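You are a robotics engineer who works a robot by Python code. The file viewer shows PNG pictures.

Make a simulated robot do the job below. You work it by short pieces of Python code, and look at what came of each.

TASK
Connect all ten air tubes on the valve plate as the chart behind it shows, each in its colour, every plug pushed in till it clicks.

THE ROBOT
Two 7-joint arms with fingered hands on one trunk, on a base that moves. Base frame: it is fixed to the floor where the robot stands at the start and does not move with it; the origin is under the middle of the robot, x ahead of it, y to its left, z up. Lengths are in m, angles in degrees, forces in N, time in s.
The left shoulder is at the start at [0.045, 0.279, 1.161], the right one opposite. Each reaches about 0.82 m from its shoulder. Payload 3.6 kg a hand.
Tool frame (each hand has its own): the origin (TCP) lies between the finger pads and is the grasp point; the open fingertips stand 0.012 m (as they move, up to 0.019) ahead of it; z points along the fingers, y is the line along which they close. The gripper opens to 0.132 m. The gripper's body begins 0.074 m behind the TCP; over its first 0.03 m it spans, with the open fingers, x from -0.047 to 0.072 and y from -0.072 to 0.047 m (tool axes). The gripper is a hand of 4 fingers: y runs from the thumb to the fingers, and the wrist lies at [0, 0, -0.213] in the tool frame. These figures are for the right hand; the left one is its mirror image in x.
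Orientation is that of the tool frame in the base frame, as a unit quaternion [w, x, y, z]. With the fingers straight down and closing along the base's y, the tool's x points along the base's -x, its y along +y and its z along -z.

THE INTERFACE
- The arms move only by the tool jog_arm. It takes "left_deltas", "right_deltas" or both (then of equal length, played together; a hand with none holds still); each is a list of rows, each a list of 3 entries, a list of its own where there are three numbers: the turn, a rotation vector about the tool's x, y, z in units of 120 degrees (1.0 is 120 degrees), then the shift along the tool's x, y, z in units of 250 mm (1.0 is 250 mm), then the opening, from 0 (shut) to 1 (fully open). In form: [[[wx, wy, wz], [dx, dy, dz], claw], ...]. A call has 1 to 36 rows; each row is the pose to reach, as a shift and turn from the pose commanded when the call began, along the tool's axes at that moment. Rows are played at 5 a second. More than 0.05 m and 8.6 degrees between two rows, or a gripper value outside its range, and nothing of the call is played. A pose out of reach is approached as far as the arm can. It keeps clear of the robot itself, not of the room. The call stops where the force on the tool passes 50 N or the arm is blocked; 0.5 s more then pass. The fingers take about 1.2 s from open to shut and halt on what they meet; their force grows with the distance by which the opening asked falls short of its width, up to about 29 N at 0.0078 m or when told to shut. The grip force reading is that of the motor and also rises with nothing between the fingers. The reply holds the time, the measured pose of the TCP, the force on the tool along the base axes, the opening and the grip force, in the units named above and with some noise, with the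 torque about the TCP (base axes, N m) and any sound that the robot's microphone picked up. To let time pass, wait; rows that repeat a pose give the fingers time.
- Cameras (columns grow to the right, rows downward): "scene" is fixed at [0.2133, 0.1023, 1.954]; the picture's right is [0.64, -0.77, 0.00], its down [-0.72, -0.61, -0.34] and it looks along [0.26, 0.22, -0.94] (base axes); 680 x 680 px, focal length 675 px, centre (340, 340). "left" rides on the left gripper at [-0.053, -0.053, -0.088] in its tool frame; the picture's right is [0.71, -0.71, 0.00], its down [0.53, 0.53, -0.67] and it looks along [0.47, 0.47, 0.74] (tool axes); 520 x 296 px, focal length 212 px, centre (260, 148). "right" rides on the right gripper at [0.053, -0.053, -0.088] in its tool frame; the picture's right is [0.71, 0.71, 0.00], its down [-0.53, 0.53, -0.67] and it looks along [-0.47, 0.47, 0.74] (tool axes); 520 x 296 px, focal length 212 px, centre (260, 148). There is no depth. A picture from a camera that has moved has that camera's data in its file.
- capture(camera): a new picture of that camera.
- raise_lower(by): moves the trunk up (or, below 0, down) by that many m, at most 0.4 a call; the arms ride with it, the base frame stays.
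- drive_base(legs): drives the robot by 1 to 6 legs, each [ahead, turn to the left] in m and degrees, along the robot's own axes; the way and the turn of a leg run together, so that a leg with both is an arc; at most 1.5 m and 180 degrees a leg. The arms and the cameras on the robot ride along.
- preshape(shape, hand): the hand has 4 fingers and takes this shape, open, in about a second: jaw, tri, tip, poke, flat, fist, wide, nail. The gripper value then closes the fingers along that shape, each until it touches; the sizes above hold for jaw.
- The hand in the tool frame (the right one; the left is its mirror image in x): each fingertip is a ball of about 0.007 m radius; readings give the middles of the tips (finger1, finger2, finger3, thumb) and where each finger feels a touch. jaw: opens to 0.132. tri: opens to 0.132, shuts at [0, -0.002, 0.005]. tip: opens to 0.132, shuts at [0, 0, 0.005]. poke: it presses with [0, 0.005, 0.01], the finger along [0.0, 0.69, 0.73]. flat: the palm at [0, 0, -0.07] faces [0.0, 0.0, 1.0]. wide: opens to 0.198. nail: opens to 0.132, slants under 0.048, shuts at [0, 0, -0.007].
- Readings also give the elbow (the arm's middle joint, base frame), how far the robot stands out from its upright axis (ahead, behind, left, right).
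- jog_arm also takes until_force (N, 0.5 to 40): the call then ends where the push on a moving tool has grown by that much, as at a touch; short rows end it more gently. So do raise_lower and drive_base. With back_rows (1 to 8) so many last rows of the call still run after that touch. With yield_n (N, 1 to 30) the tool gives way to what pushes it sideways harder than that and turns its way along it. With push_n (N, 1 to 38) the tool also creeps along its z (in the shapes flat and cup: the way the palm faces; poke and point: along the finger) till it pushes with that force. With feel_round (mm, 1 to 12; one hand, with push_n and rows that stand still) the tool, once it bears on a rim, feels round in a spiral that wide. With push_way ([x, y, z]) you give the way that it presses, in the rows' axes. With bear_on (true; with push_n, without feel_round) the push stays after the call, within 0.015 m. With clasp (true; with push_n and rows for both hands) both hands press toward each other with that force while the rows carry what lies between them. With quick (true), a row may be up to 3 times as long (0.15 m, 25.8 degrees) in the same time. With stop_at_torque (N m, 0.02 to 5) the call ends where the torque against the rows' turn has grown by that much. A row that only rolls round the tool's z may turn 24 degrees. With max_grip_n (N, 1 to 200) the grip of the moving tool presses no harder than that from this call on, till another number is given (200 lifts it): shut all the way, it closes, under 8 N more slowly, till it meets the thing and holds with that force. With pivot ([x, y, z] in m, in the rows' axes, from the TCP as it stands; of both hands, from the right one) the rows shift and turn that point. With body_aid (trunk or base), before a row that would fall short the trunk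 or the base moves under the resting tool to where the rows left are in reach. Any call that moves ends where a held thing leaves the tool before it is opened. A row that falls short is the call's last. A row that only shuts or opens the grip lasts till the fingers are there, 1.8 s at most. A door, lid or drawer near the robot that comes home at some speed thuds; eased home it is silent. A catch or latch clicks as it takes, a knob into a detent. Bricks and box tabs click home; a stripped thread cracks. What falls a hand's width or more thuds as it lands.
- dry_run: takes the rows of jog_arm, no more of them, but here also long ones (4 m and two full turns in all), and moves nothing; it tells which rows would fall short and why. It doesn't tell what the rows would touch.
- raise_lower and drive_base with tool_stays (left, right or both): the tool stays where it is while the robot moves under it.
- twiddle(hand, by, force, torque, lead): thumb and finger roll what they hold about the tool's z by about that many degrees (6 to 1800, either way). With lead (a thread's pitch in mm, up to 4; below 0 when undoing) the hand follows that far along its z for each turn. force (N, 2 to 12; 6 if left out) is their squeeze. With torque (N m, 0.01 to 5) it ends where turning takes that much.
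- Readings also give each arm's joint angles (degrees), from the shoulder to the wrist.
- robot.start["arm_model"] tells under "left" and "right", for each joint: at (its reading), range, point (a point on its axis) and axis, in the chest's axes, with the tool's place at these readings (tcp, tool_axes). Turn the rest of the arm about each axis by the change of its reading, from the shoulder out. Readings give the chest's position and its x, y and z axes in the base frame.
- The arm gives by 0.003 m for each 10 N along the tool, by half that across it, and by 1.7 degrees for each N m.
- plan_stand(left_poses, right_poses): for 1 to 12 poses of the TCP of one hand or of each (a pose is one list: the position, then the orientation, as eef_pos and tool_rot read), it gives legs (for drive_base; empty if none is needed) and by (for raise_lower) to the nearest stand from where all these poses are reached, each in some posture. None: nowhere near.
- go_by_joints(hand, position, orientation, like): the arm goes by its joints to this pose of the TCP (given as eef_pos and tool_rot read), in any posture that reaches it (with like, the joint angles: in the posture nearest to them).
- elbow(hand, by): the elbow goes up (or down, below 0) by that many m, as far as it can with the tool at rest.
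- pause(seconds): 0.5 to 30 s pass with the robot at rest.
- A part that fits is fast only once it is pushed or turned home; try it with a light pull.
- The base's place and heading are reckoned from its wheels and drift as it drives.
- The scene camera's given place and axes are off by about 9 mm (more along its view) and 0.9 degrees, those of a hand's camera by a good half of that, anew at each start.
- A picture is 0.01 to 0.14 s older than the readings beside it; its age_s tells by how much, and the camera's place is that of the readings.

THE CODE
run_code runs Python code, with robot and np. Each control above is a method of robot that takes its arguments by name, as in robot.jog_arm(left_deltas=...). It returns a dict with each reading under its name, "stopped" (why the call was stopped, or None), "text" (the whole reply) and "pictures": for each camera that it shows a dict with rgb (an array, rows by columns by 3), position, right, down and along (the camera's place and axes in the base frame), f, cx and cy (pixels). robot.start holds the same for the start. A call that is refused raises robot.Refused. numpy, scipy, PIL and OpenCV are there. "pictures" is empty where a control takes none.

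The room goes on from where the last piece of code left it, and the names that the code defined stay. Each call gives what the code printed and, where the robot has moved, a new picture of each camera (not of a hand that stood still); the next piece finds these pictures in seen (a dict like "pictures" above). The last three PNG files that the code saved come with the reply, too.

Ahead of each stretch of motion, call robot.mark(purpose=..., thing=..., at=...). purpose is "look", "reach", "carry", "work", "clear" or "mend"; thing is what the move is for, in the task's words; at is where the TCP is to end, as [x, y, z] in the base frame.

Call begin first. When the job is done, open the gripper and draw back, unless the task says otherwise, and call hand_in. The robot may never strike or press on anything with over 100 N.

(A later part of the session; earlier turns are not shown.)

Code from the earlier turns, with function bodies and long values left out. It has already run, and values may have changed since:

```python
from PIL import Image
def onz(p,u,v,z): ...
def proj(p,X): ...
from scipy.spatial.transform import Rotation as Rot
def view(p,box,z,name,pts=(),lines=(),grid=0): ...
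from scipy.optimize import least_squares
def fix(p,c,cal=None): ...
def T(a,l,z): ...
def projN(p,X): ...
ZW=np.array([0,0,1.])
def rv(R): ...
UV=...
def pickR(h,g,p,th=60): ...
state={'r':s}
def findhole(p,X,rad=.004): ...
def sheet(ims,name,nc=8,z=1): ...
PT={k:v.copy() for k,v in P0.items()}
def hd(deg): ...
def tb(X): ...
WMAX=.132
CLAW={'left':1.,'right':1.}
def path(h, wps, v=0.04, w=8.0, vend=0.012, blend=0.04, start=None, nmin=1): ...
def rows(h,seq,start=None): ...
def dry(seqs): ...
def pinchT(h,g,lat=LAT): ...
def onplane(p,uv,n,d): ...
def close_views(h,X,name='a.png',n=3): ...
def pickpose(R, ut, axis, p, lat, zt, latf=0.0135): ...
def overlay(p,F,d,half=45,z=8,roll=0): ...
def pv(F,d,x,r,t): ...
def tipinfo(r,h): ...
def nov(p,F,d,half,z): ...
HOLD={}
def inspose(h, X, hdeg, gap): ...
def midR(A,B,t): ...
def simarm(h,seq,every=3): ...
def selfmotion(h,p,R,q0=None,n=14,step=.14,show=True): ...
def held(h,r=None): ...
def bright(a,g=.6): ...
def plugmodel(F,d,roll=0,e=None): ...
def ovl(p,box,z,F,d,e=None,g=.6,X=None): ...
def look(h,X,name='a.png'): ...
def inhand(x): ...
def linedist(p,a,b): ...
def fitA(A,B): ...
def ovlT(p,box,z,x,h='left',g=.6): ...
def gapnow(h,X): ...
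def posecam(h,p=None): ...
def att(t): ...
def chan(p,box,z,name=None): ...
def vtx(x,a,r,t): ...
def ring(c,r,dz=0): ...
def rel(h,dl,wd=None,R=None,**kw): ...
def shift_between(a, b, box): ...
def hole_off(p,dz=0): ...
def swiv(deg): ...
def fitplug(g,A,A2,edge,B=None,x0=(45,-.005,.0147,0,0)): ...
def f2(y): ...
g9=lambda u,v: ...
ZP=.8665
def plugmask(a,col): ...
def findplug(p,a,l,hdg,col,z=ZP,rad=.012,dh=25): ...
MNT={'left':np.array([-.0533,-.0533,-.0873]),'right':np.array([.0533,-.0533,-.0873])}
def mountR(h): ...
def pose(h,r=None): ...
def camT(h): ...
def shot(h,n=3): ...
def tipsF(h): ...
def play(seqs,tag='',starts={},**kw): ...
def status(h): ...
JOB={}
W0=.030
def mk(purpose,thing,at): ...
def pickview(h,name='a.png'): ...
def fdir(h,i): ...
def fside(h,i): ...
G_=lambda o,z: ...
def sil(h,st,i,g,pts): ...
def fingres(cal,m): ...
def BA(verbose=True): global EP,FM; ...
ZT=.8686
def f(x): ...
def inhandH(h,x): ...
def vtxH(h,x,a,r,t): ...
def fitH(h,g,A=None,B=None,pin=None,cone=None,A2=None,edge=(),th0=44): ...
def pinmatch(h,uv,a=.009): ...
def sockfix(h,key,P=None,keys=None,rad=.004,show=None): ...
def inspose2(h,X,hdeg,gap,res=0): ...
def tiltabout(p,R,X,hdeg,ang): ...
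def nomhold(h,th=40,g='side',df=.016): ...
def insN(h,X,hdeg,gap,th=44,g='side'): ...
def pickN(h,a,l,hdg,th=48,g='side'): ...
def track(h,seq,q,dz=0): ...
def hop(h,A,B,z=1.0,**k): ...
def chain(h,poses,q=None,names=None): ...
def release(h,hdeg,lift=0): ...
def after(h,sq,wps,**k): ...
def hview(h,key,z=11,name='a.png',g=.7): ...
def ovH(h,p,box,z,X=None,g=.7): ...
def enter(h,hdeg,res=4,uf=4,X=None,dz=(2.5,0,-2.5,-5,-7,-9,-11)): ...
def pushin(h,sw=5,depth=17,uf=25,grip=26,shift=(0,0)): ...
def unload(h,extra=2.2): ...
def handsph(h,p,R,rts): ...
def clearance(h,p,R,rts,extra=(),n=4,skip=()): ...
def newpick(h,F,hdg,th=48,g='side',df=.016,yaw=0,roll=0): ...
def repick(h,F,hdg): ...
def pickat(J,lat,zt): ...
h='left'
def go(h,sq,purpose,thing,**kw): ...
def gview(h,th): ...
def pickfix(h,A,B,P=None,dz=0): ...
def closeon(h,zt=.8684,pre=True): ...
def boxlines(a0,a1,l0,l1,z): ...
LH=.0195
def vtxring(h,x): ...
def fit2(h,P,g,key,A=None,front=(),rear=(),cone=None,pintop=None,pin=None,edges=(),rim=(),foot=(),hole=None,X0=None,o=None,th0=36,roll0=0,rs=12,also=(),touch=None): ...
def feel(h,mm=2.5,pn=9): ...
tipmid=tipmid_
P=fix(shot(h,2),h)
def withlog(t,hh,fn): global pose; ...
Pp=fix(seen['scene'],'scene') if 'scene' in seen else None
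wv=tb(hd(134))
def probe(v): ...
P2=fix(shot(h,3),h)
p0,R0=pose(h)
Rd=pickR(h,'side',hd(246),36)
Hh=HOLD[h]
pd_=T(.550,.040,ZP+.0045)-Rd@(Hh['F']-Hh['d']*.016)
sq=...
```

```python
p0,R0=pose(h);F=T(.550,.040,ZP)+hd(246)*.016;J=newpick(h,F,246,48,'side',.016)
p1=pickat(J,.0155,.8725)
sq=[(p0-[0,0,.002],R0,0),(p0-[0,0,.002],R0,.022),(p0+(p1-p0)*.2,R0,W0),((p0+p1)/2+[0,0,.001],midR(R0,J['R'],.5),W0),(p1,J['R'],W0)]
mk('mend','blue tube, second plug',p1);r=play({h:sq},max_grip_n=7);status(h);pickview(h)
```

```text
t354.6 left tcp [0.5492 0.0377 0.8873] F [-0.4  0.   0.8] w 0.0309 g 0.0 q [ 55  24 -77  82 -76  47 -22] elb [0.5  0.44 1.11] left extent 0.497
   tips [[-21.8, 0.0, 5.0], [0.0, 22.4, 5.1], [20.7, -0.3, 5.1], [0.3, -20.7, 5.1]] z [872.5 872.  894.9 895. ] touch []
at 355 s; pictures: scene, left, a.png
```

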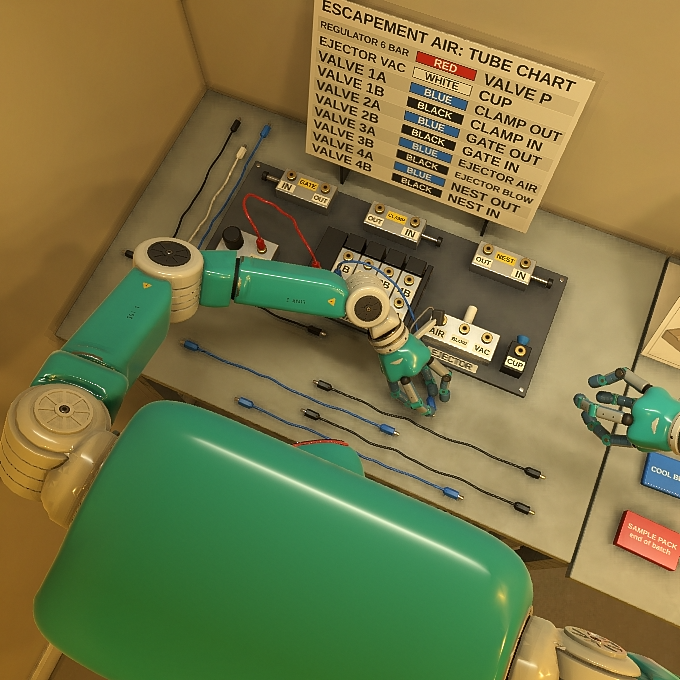

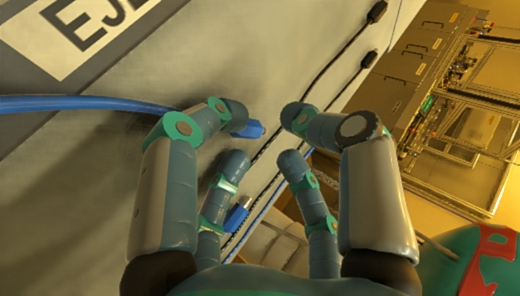

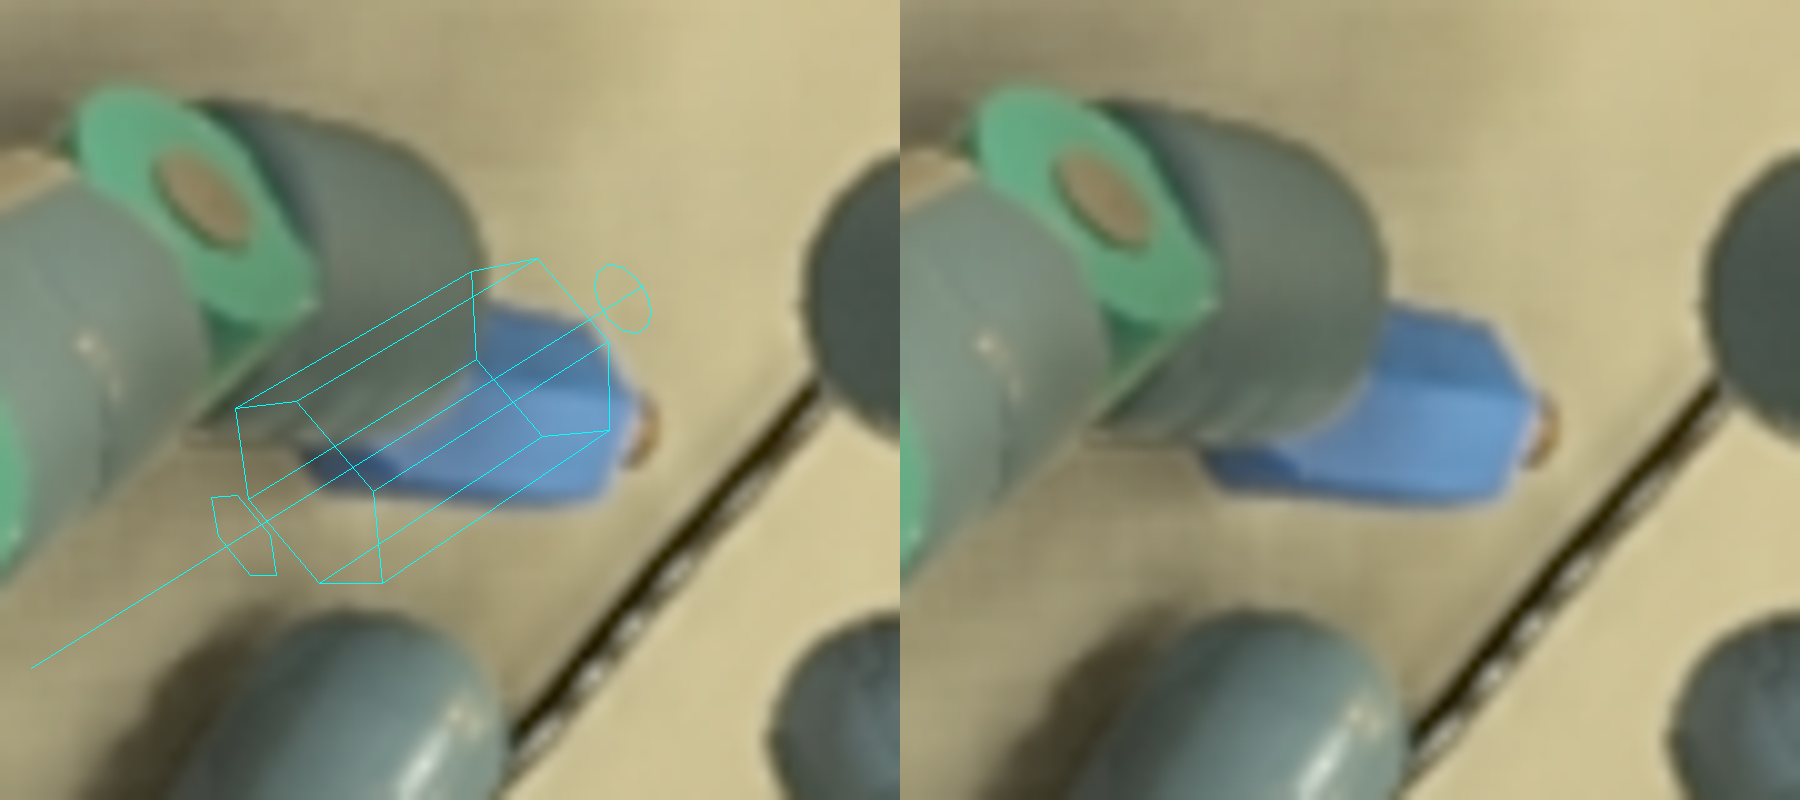

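```python
F,t=pickfix(h,(400,476),(606,490));print(tb(F),t)
Pr=fix(shot('right',4),'right');uv=proj(Pr,F).astype(int);b2=(uv[0]-45,uv[1]-35,uv[0]+30,uv[1]+25)
Image.fromarray(ovl(Pr,b2,14,F,hd(t),g=.8)).save('a.png')
for th,yaw in[(48,0),(48,8),(48,15)]:
    J=newpick(h,F,t,th,'side',.016,yaw,0);p1=pickat(J,.0155,.8684);Q,E,EL,M=track(h,hop(h,pose(h),(p1,J['R']),z=.9),np.array(state['r'][h+'_joint angles']))
    print(th,yaw,clearance(h,p1,J['R'],[.022]*4,n=4),E.max().round(4),Q[-1].round())
```

```text
axial 0.8 far 4.6 yaw -32.2 [ 0.5  0.2 -0.7 -0.3 -0.8]
[0.539  0.0265 0.8665] 213.77584607556628
48 0 [('table', 0.7, 'f1.1.0'), ('plate', 10.2, 'f1.2.0'), ('ejector', 18.4, 'palm'), ('VAC', 28.9, 'cam')] 0.0 [ 64.   6. -78.  49. -62.  77. -59.]
48 8 [('table', 0.7, 'f1.1.0'), ('plate', 10.3, 'f1.2.0'), ('ejector', 21.9, 'palm'), ('BLOW', 24.8, 'cam')] 0.0 [ 61.  11. -78.  58. -63.  69. -51.]
48 15 [('table', 0.7, 'f1.1.0'), ('plate', 11.0, 'f1.2.0'), ('BLOW', 24.3, 'cam'), ('ejector', 25.1, 'f1.2.8')] 0.0 [ 59.  15. -77.  65. -65.  62. -43.]
at 355 s; pictures: a.png
```

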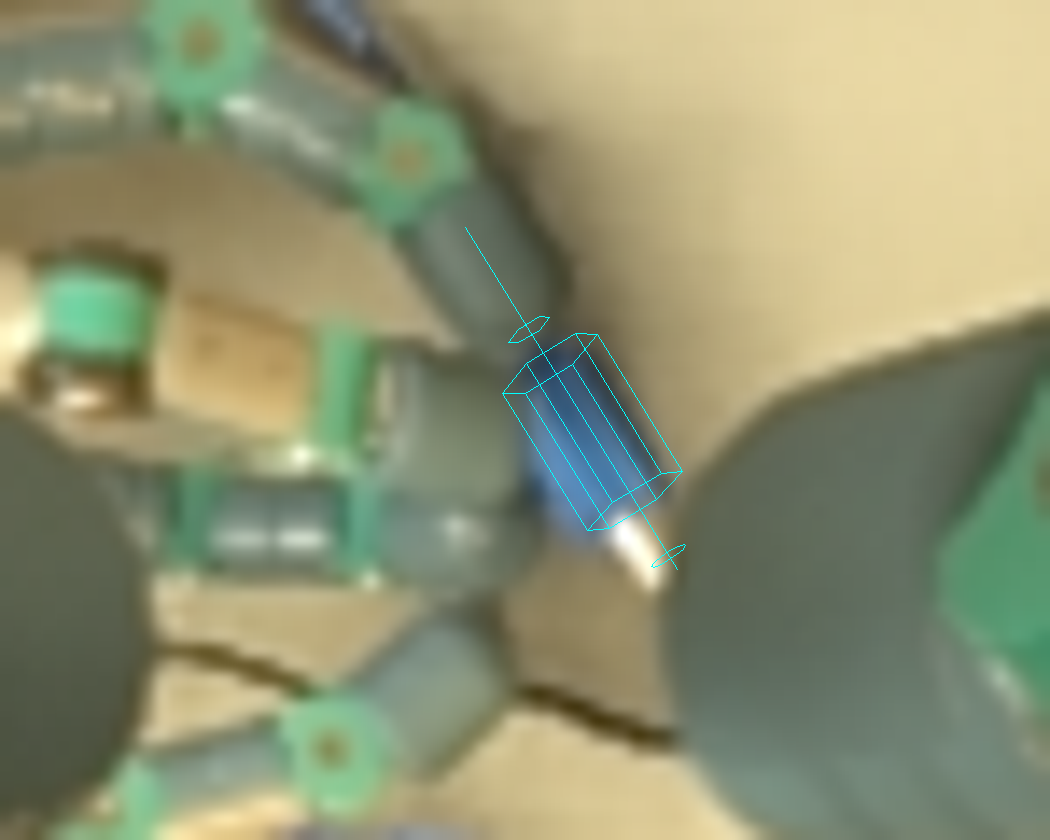

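```python
J=newpick(h,F,t,48,'side',.016);p0,R0=pose(h);p1=pickat(J,.0155,.872)
sq=[(p0+(p1-p0)*f_+[0,0,z],midR(R0,J['R'],f_),W0) for f_,z in[(.1,.004),(.32,.006),(.56,.006),(.8,.004),(1,0)]]
r=go(h,sq,'mend','blue tube, second plug',max_grip_n=7);pickview(h)
```

```text
rows 5 err 0.0 margins [106.  29.  69.  48.  91.  38. 113.] elbow l 0.332 0.428
t356.1 left tcp [0.5487 0.0326 0.8873] F [0.9 0.  0.1] w 0.0309 g 0.0 q [ 62   6 -75  51 -65  78 -57] elb [0.51 0.33 1.13] left extent 0.444
   tips [[-21.8, 0.0, 5.0], [0.0, 22.4, 5.1], [20.7, -0.3, 5.1], [0.3, -20.7, 5.1]] z [872.4 872.2 895.  894.8] touch []
at 356 s; pictures: scene, left, a.png
```

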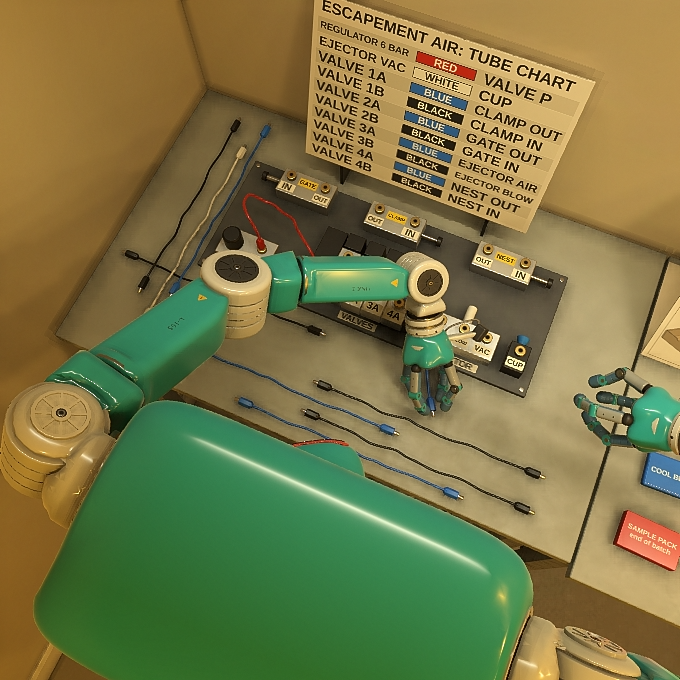

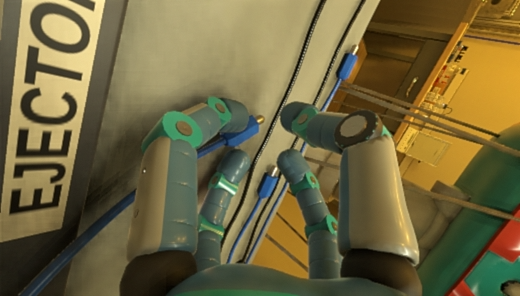

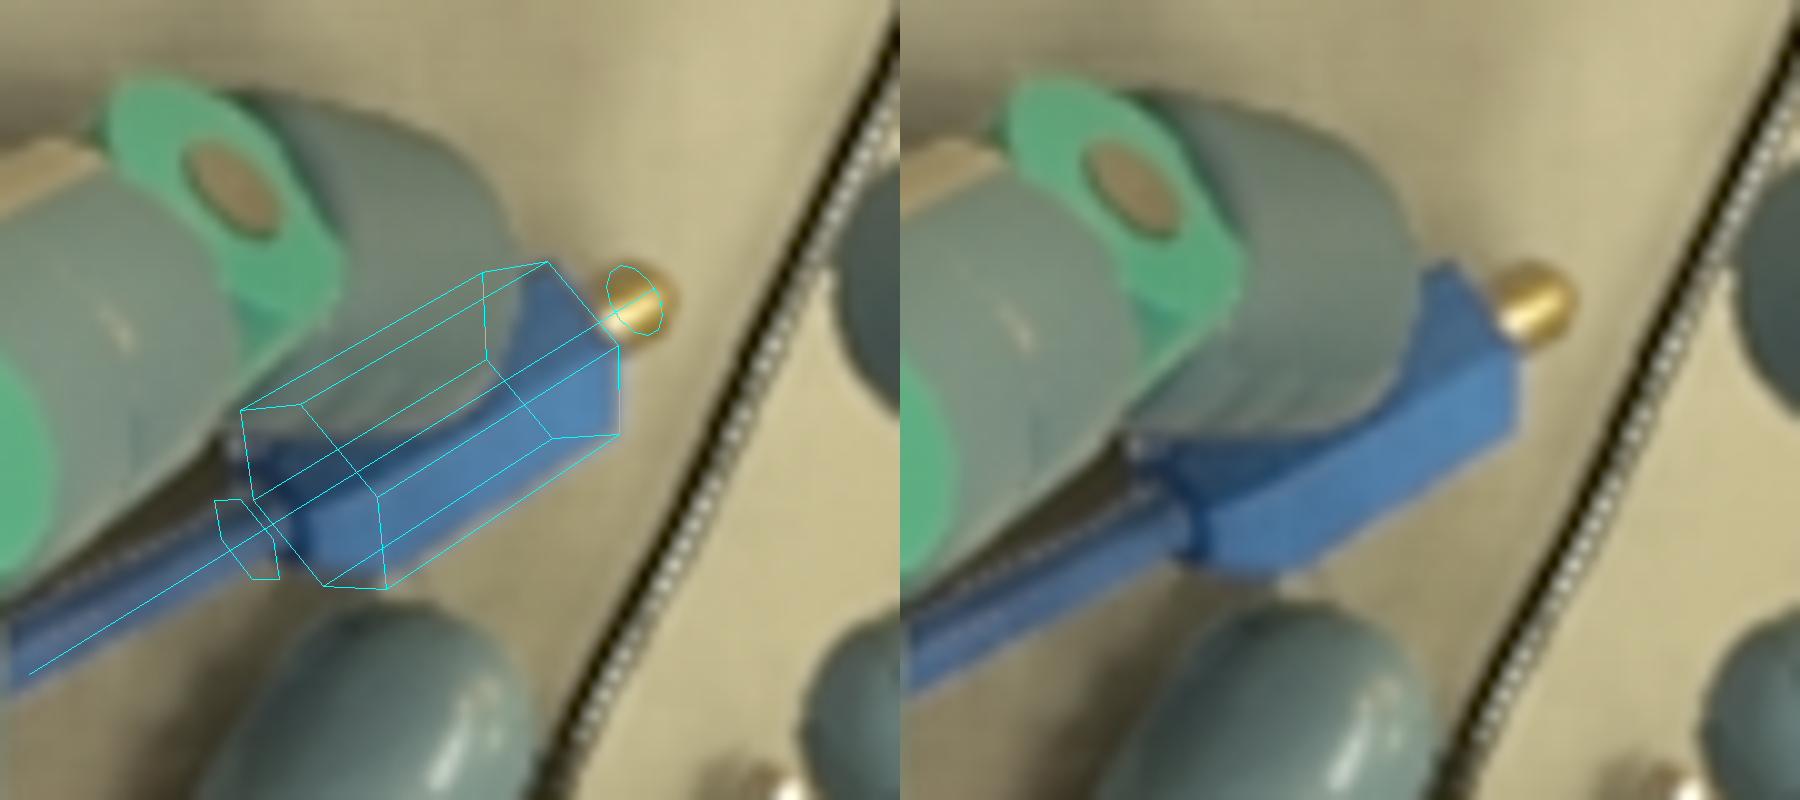

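```python
F,t=pickfix(h,(388,577),(620,432));J=repick(h,F,t);J['df']=.0158
mk('reach','blue tube, second plug',pickat(J,.0106,ZT))
r=closeon(h,.8682);status(h);gview(h,48)
```

```text
axial -0.0 far -0.2 yaw -1.2 [ 0.2 -0.  -0.3 -0.  -0. ]
t362.7 left tcp [0.5491 0.0338 0.879 ] F [ 0.5 -0.7  3.3] w 0.0201 g 6.2 q [ 62   5 -75  48 -65  79 -60] elb [0.51 0.33 1.13] left extent 0.445
   tips [[-13.6, 0.2, 3.9], [0.9, 14.1, 3.4], [6.3, 0.0, 0.7], [0.6, -9.7, 2.3]] z [869.2 869.7 881.8 882.9] touch [[-12, 4, 6], [-3, 12, 6], None, None]
at 364 s; pictures: scene, left, a.png
```

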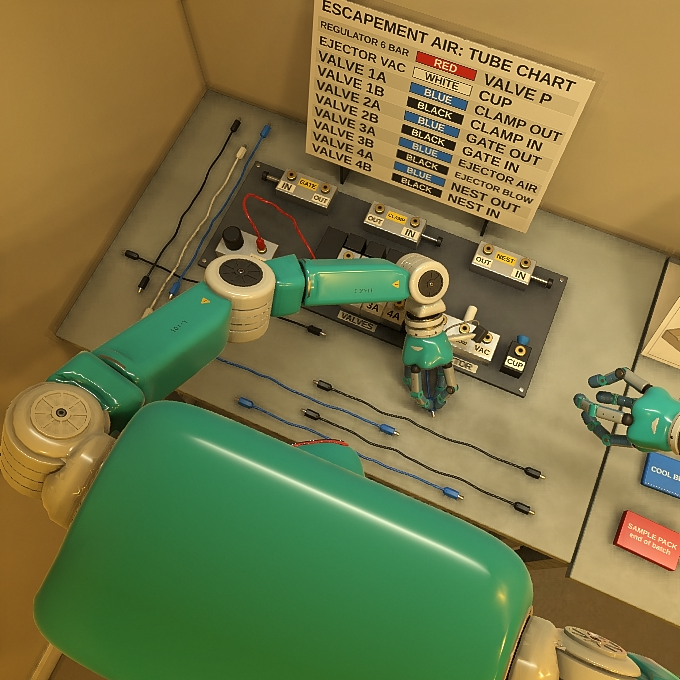

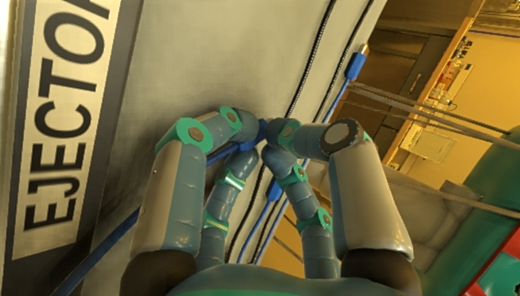

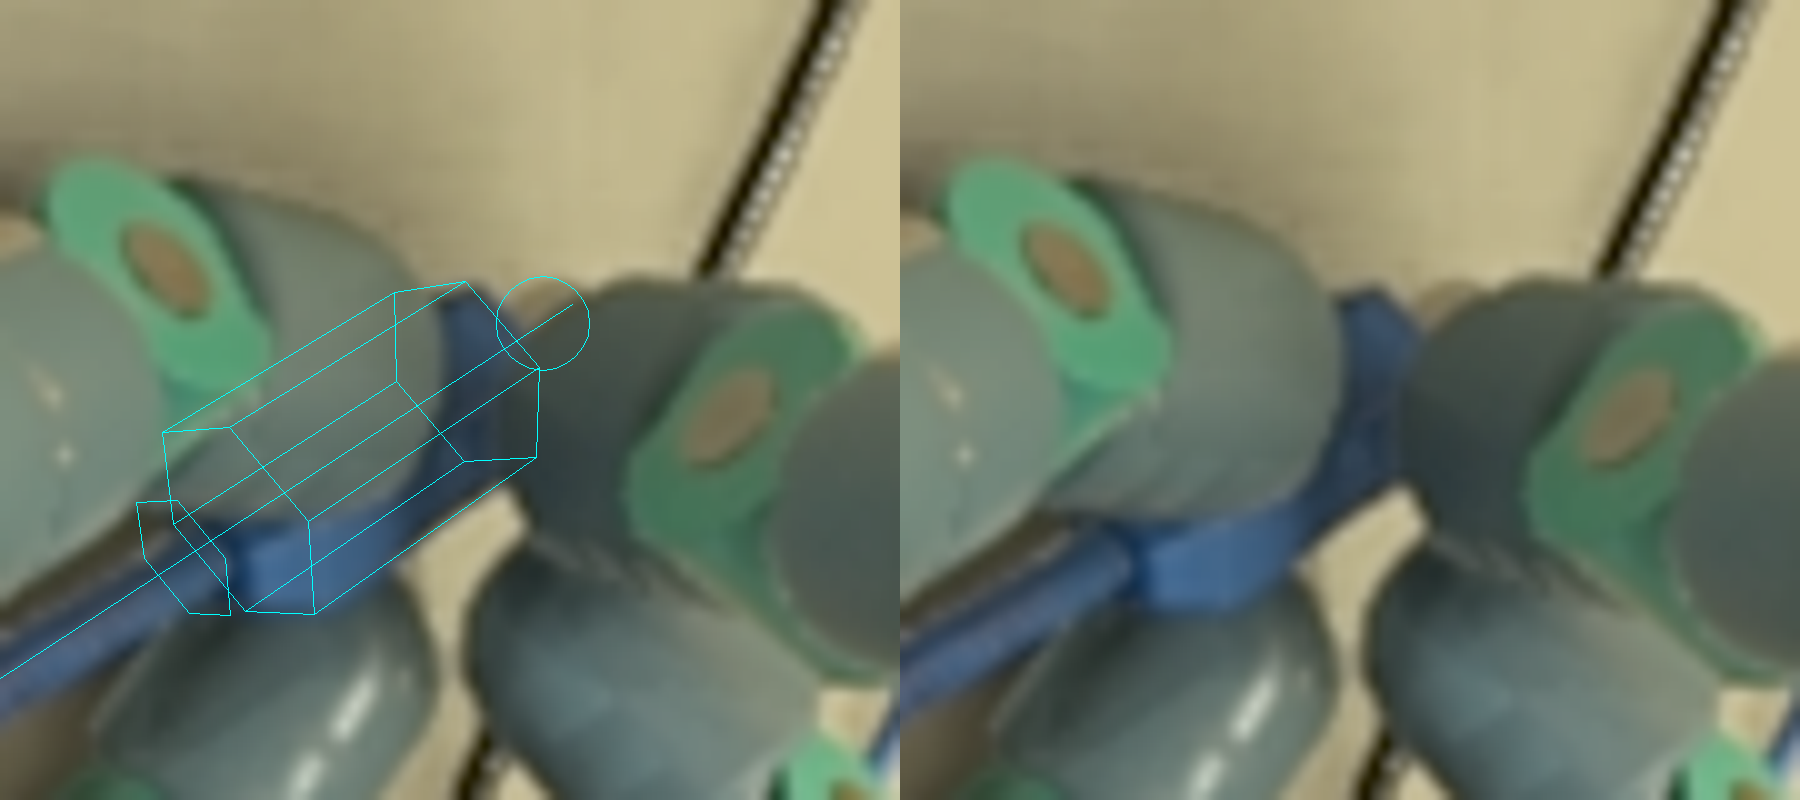

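```python
p0,R0=pose(h);mk('carry','blue tube plug to CLAMP OUT',p0+[0,0,.03])
r=play({h:[(p0+[0,0,z],R0,0) for z in(.004,.012,.022,.03)]});status(h)
Pa=r['pictures']['left']
sheet([ovH(h,Pa,(215,90,305,170),10),view(dict(rgb=bright(np.asarray(Pa['rgb']),.7)),(215,90,305,170),10,None)],'a.png',2)
```

```text
t365.6 left tcp [0.5495 0.0331 0.9078] F [-0.2 -0.6 -0.6] w 0.0201 g 6.9 q [ 64   8 -74  54 -64  79 -55] elb [0.52 0.34 1.14] left extent 0.443
   tips [[-13.6, 0.2, 3.9], [0.9, 14.1, 3.4], [6.3, 0.0, 0.7], [0.6, -9.7, 2.3]] z [897.9 898.5 910.6 911.6] touch [[-12, 4, 5], [-4, 12, 8], None, None]
Traceback (most recent call last):
  File "code139", line 4, in <module>
    Pa=r['pictures']['left']
       ~~~~~~~~~~~~~^^^^^^^^
KeyError: 'left'
at 366 s; pictures: scene, left
```

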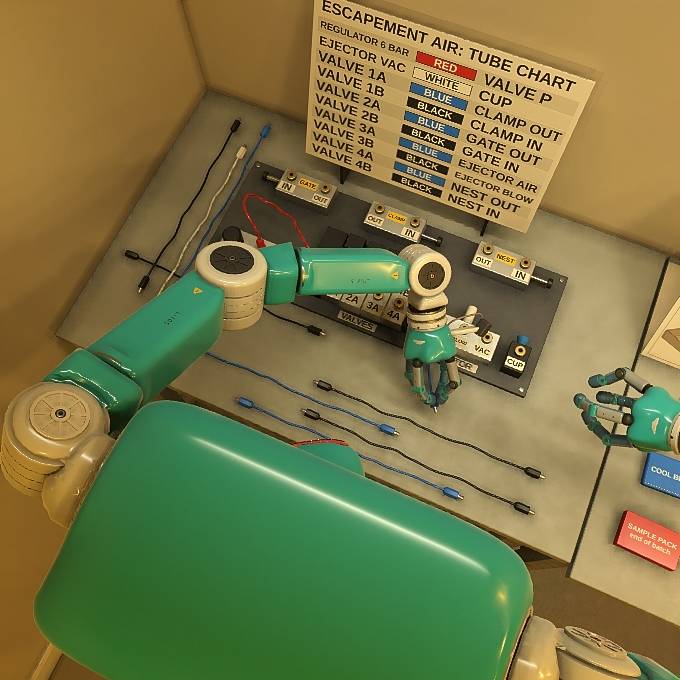

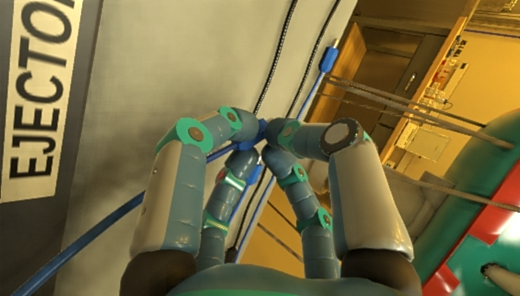

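```python
Pa=seen['left']
sheet([ovH(h,Pa,(215,90,305,170),10),view(dict(rgb=bright(np.asarray(Pa['rgb']),.7)),(215,90,305,170),10,None)],'a.png',2)
def campose(hh,C,R):return C-R@MNT[hh],R
def pixof(hh,p,R,X):
    c=camT(hh);return projN(c,R.T@(X-p))
for hdg,th in[(72,65),(70,55),(65,50)]:
    R=pickR('right','side',hd(hdg),th);p,R=campose('right',T(.855,-.05,1.0),R)
    Q,E,EL,M=track('right',hop('right',pose('right'),(p,R),z=1.05),np.array(state['r']['right_joint angles']))
    print(hdg,th,tb(p).round(3),[(k,pixof('right',p,R,PT[k])[0].round()) for k in('CI','CO','GO','GI')],clearance('right',p,R,[.022]*4,n=3),E.max().round(4),Q[-1].round(),EL[-1].round(2))
```

```text
72 65 [0.808 0.049 0.963] [('CI', array([254.,  60.])), ('CO', array([235.,  60.])), ('GO', array([216.,  60.])), ('GI', array([209.,  60.]))] [('NO', 32.1, 'f1.1.0'), ('NI', 36.1, 'f1.2.0'), ('nest', 36.5, 'f1.1.0')] 0.0 [ 50.  24. -44.  55. -69.  45. -28.] [ 0.49 -0.25  1.1 ]
70 55 [0.809 0.043 0.95 ] [('CI', array([217.,  70.])), ('CO', array([198.,  71.])), ('GO', array([179.,  73.])), ('GI', array([170.,  73.]))] [('NO', 24.0, 'f1.0.0'), ('nest', 26.7, 'f1.1.0'), ('NI', 29.2, 'f1.1.8')] 0.0 [ 51.  25. -46.  58. -83.  46. -13.] [ 0.5  -0.25  1.11]
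65 50 [0.815 0.042 0.944] [('CI', array([205.,  90.])), ('CO', array([186.,  93.])), ('GO', array([167.,  97.])), ('GI', array([159.,  98.]))] [('NO', 18.3, 'f1.0.0'), ('nest', 22.6, 'f1.1.0'), ('NI', 25.8, 'f1.1.5')] 0.0 [ 52.  24. -47.  60. -94.  45.   1.] [ 0.5  -0.25  1.12]
at 368 s; pictures: a.png
```

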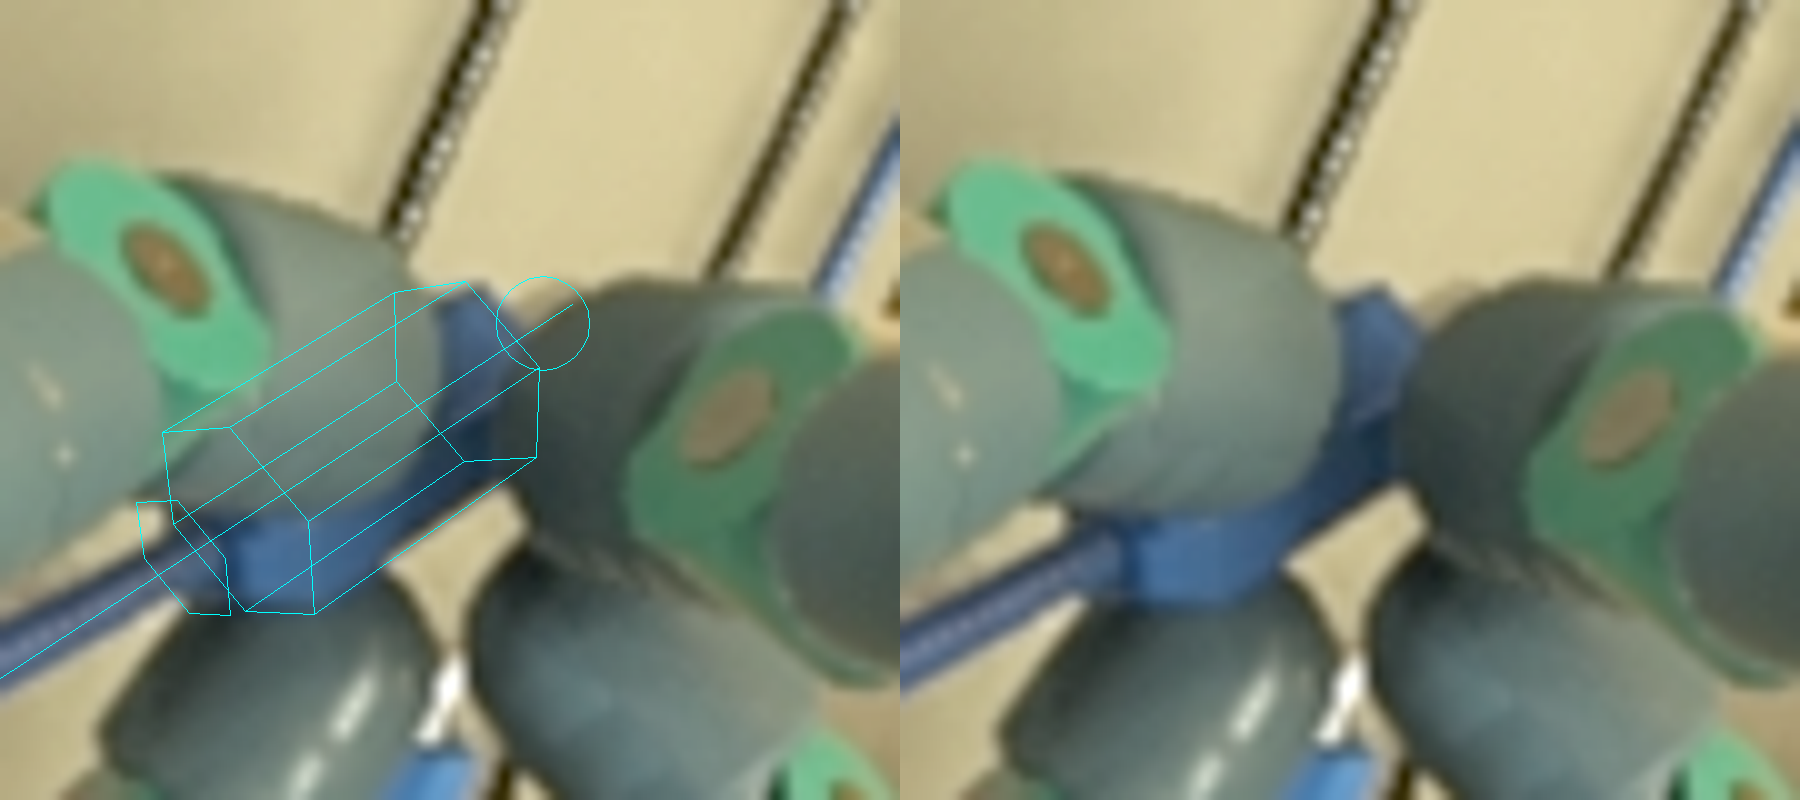

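```python
def go2(seqs,purpose,thing,main,**kw):
    n=max(len(q) for q in seqs.values());seqs={k:list(q)+[q[-1]]*(n-len(q)) for k,q in seqs.items()}
    for k,sq in seqs.items():
        Q,E,EL,M=track(k,sq,np.array(state['r'][k+'_joint angles']));print(k,'rows',len(sq),'err',E.max().round(4),'margins',M.min(0).round(),'elbow l',EL[:,1].min().round(3),EL[:,1].max().round(3))
        if k=='left' and EL[:,1].max()>.615:print('elbow too near the wall');return None
    ii=range(n) if n<=36 else [int(round(i)) for i in np.linspace(0,n-1,36)]
    t_=robot.dry_run(**{k+'_deltas':rows(k,[q[i] for i in ii]) for k,q in seqs.items()})['text']
    if 'every row' not in t_:print(t_);return None
    dm=min(min(np.linalg.norm(a[1]-b[1])-a[2]-b[2] for a in handsph('left',*seqs['left'][i][:2],[.02]*4)[::2]+handsph('left',*seqs['left'][i][:2],[.02]*4)[-4:] for b in handsph('right',*seqs['right'][i][:2],[.02]*4)[::2]+handsph('right',*seqs['right'][i][:2],[.02]*4)[-4:]) for i in range(0,n,2))
    print('hands apart',round(dm,3))
    if dm<.02:return None
    mk(purpose,thing,seqs[main][-1][0]);r=play(seqs,**kw);status(main);return r
def wait(hh,n):p0,R0=pose(hh);return [(p0,R0,CLAW[hh]*WMAX)]*n
HOLD[h]=nomhold(h,42);HOLD[h]['x'][4]=0
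p0,R0=pose(h);pI,RI=inspose2(h,PT['CO'],214,.008,1)
sl=path(h,[(T(.62,.08,.985),midR(R0,RI,.35),0),(T(.76,.18,1.0),midR(R0,RI,.85),0),(pI+[0,0,.025],RI,0),(pI,RI,0)])
VIEWR=campose('right',T(.855,-.055,1.0),pickR('right','side',hd(73),65))
sr=path('right',[(VIEWR[0]+T(-.03,-.10,.05),VIEWR[1],W0),(VIEWR[0],VIEWR[1],W0)]);sr=wait('right',max(0,len(sl)+1-len(sr)))+sr
JOB[h]['thing']='blue tube plug into CLAMP OUT'
r=go2({'left':sl,'right':sr},'carry','blue tube plug to CLAMP OUT','left',max_grip_n=9)
def two(h,key,n=3,name='a.png',zo=22,gam=.55):
    o='right' if h=='left' else 'left';P=fix(shot(h,n),h);Po=fix(shot(o,n+1),o);X=PT[key];uv=proj(Po,X+[0,0,.01]).astype(int);bo=(int(uv[0])-20,int(uv[1])-20,int(uv[0])+20,int(uv[1])+20)
    bx=(218,95,308,165) if h=='left' else (205,88,295,158);JOB[h].update(PP=P,Po=Po,g_=G_(bx[:2],11),go=G_(bo[:2],zo),bx=bx,bo=bo,key=key,zo=zo)
    a=view(dict(rgb=bright(np.asarray(P['rgb']),gam)),bx,11,None);b=view(dict(rgb=bright(np.asarray(Po['rgb']),gam+.15)),bo,zo,None)
    S=np.zeros((max(a.shape[0],b.shape[0]),1000+b.shape[1],3),np.uint8);S[:a.shape[0],:a.shape[1]]=a;S[:b.shape[0],1000:]=b;Image.fromarray(S).save(name)
if r:two(h,'CO')
```

```text
left rows 17 err 0.0 margins [ 88.  33.  59.  56.  17.  26. 120.] elbow l 0.348 0.38
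right rows 17 err 0.0 margins [ 80.  47. 104.  24.  87.  61. 142.] elbow l -0.479 -0.256
hands apart 0.062
t373.8 left tcp [0.8272 0.2405 0.9347] F [-0.1  0.6  0.7] w 0.0202 g 9.0 q [  85   14 -110   61 -126   69  -16] elb [0.55 0.35 1.24] left extent 0.442
   tips [[-14.3, 0.3, 3.1], [0.5, 13.8, 2.5], [6.3, 0.5, 0.1], [0.0, -8.4, 1.7]] z [940.1 939.9 931.7 929.2] touch [[-12, 4, 7], [-4, 12, 8], None, None]
at 376 s; pictures: scene, right, left, a.png
```

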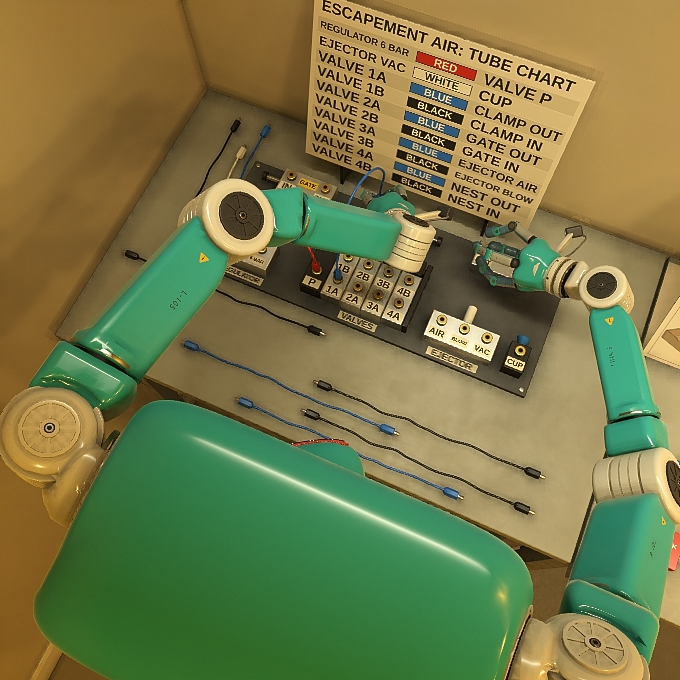

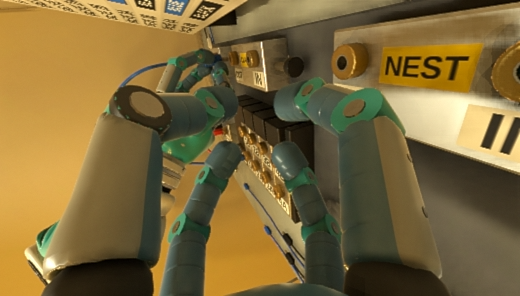

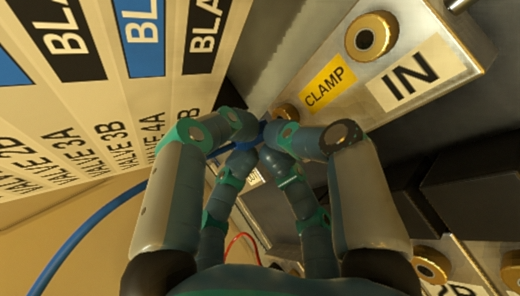

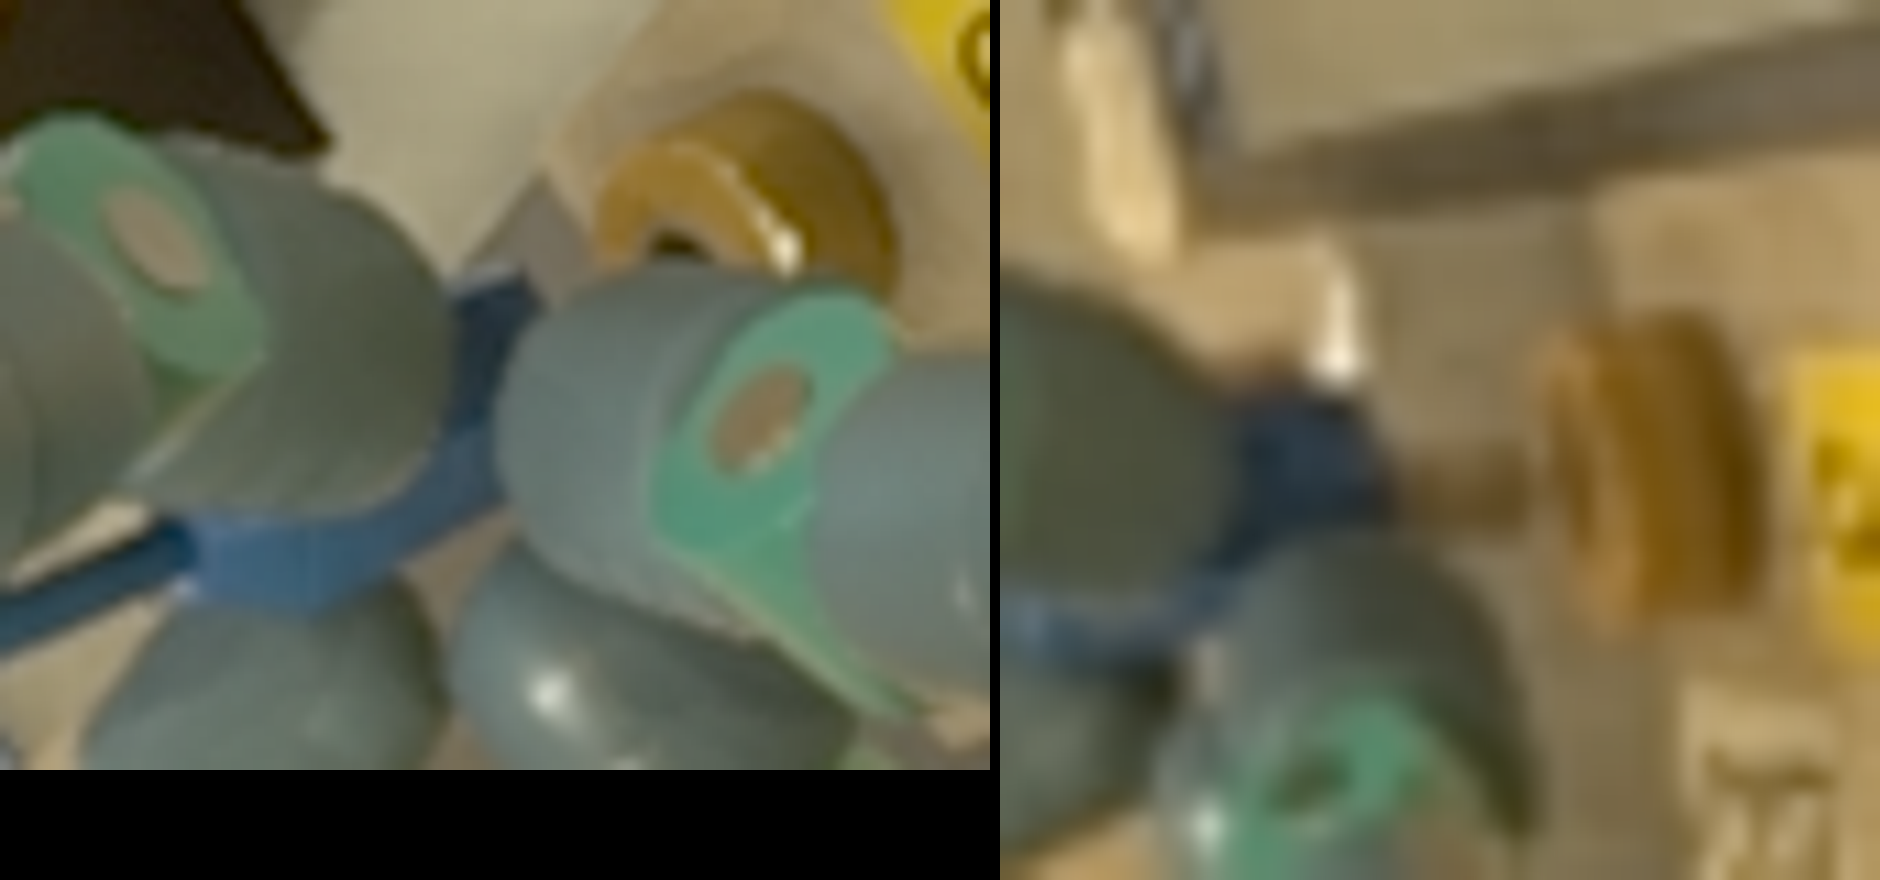

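```python
PB=.008
def fit3(h,A=None,front=(),rear=(),cone=None,pintop=None,pin=None,edges=(),rim=(),foot=(),hole=None,ohole=None,opin=None,oface=None,ocone=None,th0=38,roll0=0,rs=12,also=(),touch=None,show=True):
    J=JOB[h];P,Po,g,go_,key=J['PP'],J.get('Po'),J['g_'],J.get('go'),J['key']
    c=camT(h);um,zm,wm=tipmid(h);p0,R0=pose(h);Xn=PT[key];u=UV[h,HOLD[h].get('g','side')];AL=[(k,findhole(P,PT[k])[0]) for k in also];W=lambda x,a:p0+R0@vtxH(h,x,a,0,0)
    def f(y):
        x=y[:6];X=Xn+y[6:9];e=[];F,d,n,fr=inhandH(h,x);m=um*u+zm*ZW
        if A:e+=list((proj(c,vtxH(h,x,-LH,.0066,60))-g(*A))/.6)
        for t,q in front:e+=list((proj(c,vtxH(h,x,0,.0066,t))-g(*q))/.7)
        for t,q in rear:e+=list((proj(c,vtxH(h,x,-LH,.0066,t))-g(*q))/.8)
        if cone:e+=list((proj(c,vtxH(h,x,-.0237,0,0))-g(*cone))/.8)
        b,z=projN(c,vtxH(h,x,PB,0,0))
        if pin:e+=list((b-g(*pin))/.6)
        if pintop:e+=[(np.linalg.norm(b-g(*pintop))-.0028*212/z)/.5,(b[0]-g(*pintop)[0])/2]
        for t,q in edges:e+=[linedist(g(*q),proj(c,vtxH(h,x,-LH,.0066,t)),proj(c,vtxH(h,x,0,.0066,t)))/.5]
        e+=[(np.linalg.norm((onz(P,*g(*q),X[2])-X)[:2])-.0085)/.0004 for q in rim]+[(np.linalg.norm((onz(P,*g(*q),X[2]-.0075)-X)[:2])-.0085)/.0005 for q in foot]
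        if hole:e+=list((proj(P,X)-g(*hole))/.5)
        for k,q in AL:e+=list((proj(P,PT[k]+X-PT[key])-q)/(.3+.0004*212/np.linalg.norm(PT[k]-P['position'])))
        for a_,q,s_ in[(PB,opin,.3),(0,oface,.45),(-.0237,ocone,.6)]:
            if q:e+=list((proj(Po,W(x,a_))-proj(Po,X)-(go_(*q)-go_(*ohole)))/s_)
        if touch is not None:e+=[(W(x,PB)[2]-.003-X[2]-touch)/.0003]
        return np.r_[e,(x[3]-wm)/.0007,(x[4]-roll0)/rs,x[5]/4,(x[0]-th0)/6,((m-F)@n-.004)/.0015,y[6:9]/[.003,.003,.002]]
    r_=least_squares(f,np.r_[HOLD[h]['x'][:4],roll0,0,0,0,0],x_scale=[1,.001,.001,.001,1,1,.001,.001,.001]);x=r_.x[:6];F,d,n,fr=inhandH(h,x);m=um*u+zm*ZW;X=Xn+r_.x[6:9]
    print('theta %.1f u %.1f z %.1f w %.1f (tips %.1f) roll %.1f yaw %.1f | pinch %.1f behind the face, %.1f over the axis'%(x[0],x[1]*1e3,x[2]*1e3,x[3]*1e3,wm*1e3,x[4],x[5],(F-m)@d*1e3,(m-F)@n*1e3),'socket',(tb(X-PT[key])*1e3).round(1),'rms %.2f max %.1f'%(np.sqrt((r_.fun**2).mean()),np.abs(r_.fun).max()))
    HOLD[h].update(F=F,d=d,x=x);J['X']=X;gapnow(h,X)
    if show:
        a=ovH(h,P,J['bx'],11,X,.55);S=np.zeros((880,1880,3),np.uint8);S[:a.shape[0],:a.shape[1]]=a
        if ohole:
            off=go_(*ohole)-proj(Po,X);L=[projN(Po,p0+np.array(l)@R0.T)[0]+off for l in vtxring(h,x)[:3]+vtxring(h,x)[-1:]]+[projN(Po,np.array([X-[0,0,dz]+r_*hd(t) for t in range(0,361,15)]))[0]+off for r_,dz in((.0032,0),(.0085,0),(.0085,.0075))]
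            L.append(np.array([proj(Po,W(x,PB)+.003*(np.cos(t)*Po['right']+np.sin(t)*Po['down']))+off for t in np.linspace(0,6.3,20)]))
            b=view(dict(rgb=bright(np.asarray(Po['rgb']),.7)),J['bo'],J['zo'],None,lines=L);S[:b.shape[0],1000:1000+b.shape[1]]=b
        Image.fromarray(S).save('a.png')
    return X
def gapnow(h,X):
    F,d=held(h);v=tb(F+d*PB-[0,0,.003]-X);print('pin tip - hole (mm)',(v*1000).round(1),'tilt',np.degrees(np.arccos(-d[2])).round(1),'top leans',tb(-d)[:2].round(2));return v
def inspose(h,X,hdeg,gap):
    Hh=HOLD[h];d=Hh['d'];e=-(ZW-d*(ZW@d));e/=np.linalg.norm(e);hv=hd(hdeg)
    R=np.stack([-ZW,hv,np.cross(-ZW,hv)],1)@np.stack([d,e,np.cross(d,e)],1).T
    return np.array(X)+[0,0,gap]-R@(Hh['F']+d*(PB+.003)),R
def inspose2(h,X,hdeg,gap,res=0):
    p,R=inspose(h,X,hdeg,gap);Q=Rot.from_rotvec(-np.radians(res)*np.cross(ZW,hd(hdeg))).as_matrix();c=np.array(X)+[0,0,gap+.003]
    return c+Q@(p-c),Q@R
kw=dict(A=(315,612),front=[(180,(522,272))],cone=(185,548),edges=[(60,(430,555)),(60,(490,520)),(180,(455,297)),(120,(470,430))],rim=[(597,225),(620,165),(680,137),(745,175),(800,255)],foot=[(770,92),(845,130),(890,220)],also=['CI'])
X=fit3(h,show=False,**kw)
X=fit3(h,ohole=(583,478),opin=(497,484),**kw)
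```

```text
theta 40.7 u 1.0 z 17.6 w 0.0 (tips 0.1) roll 3.1 yaw -0.0 | pinch 17.9 behind the face, 4.1 over the axis socket [-0.6  0.8  0.7] rms 0.46 max 1.1
pin tip - hole (mm) [-0.5 -1.6  4.9] tilt 2.6 top leans [0.04 0.02]
theta 39.0 u 1.4 z 18.9 w 0.4 (tips 0.1) roll 1.4 yaw -3.5 | pinch 18.8 behind the face, 5.5 over the axis socket [-0.9  0.   1.5] rms 0.63 max 1.3
pin tip - hole (mm) [ 0.2 -0.7  3. ] tilt 5.5 top leans [0.03 0.09]
at 376 s; pictures: a.png
```

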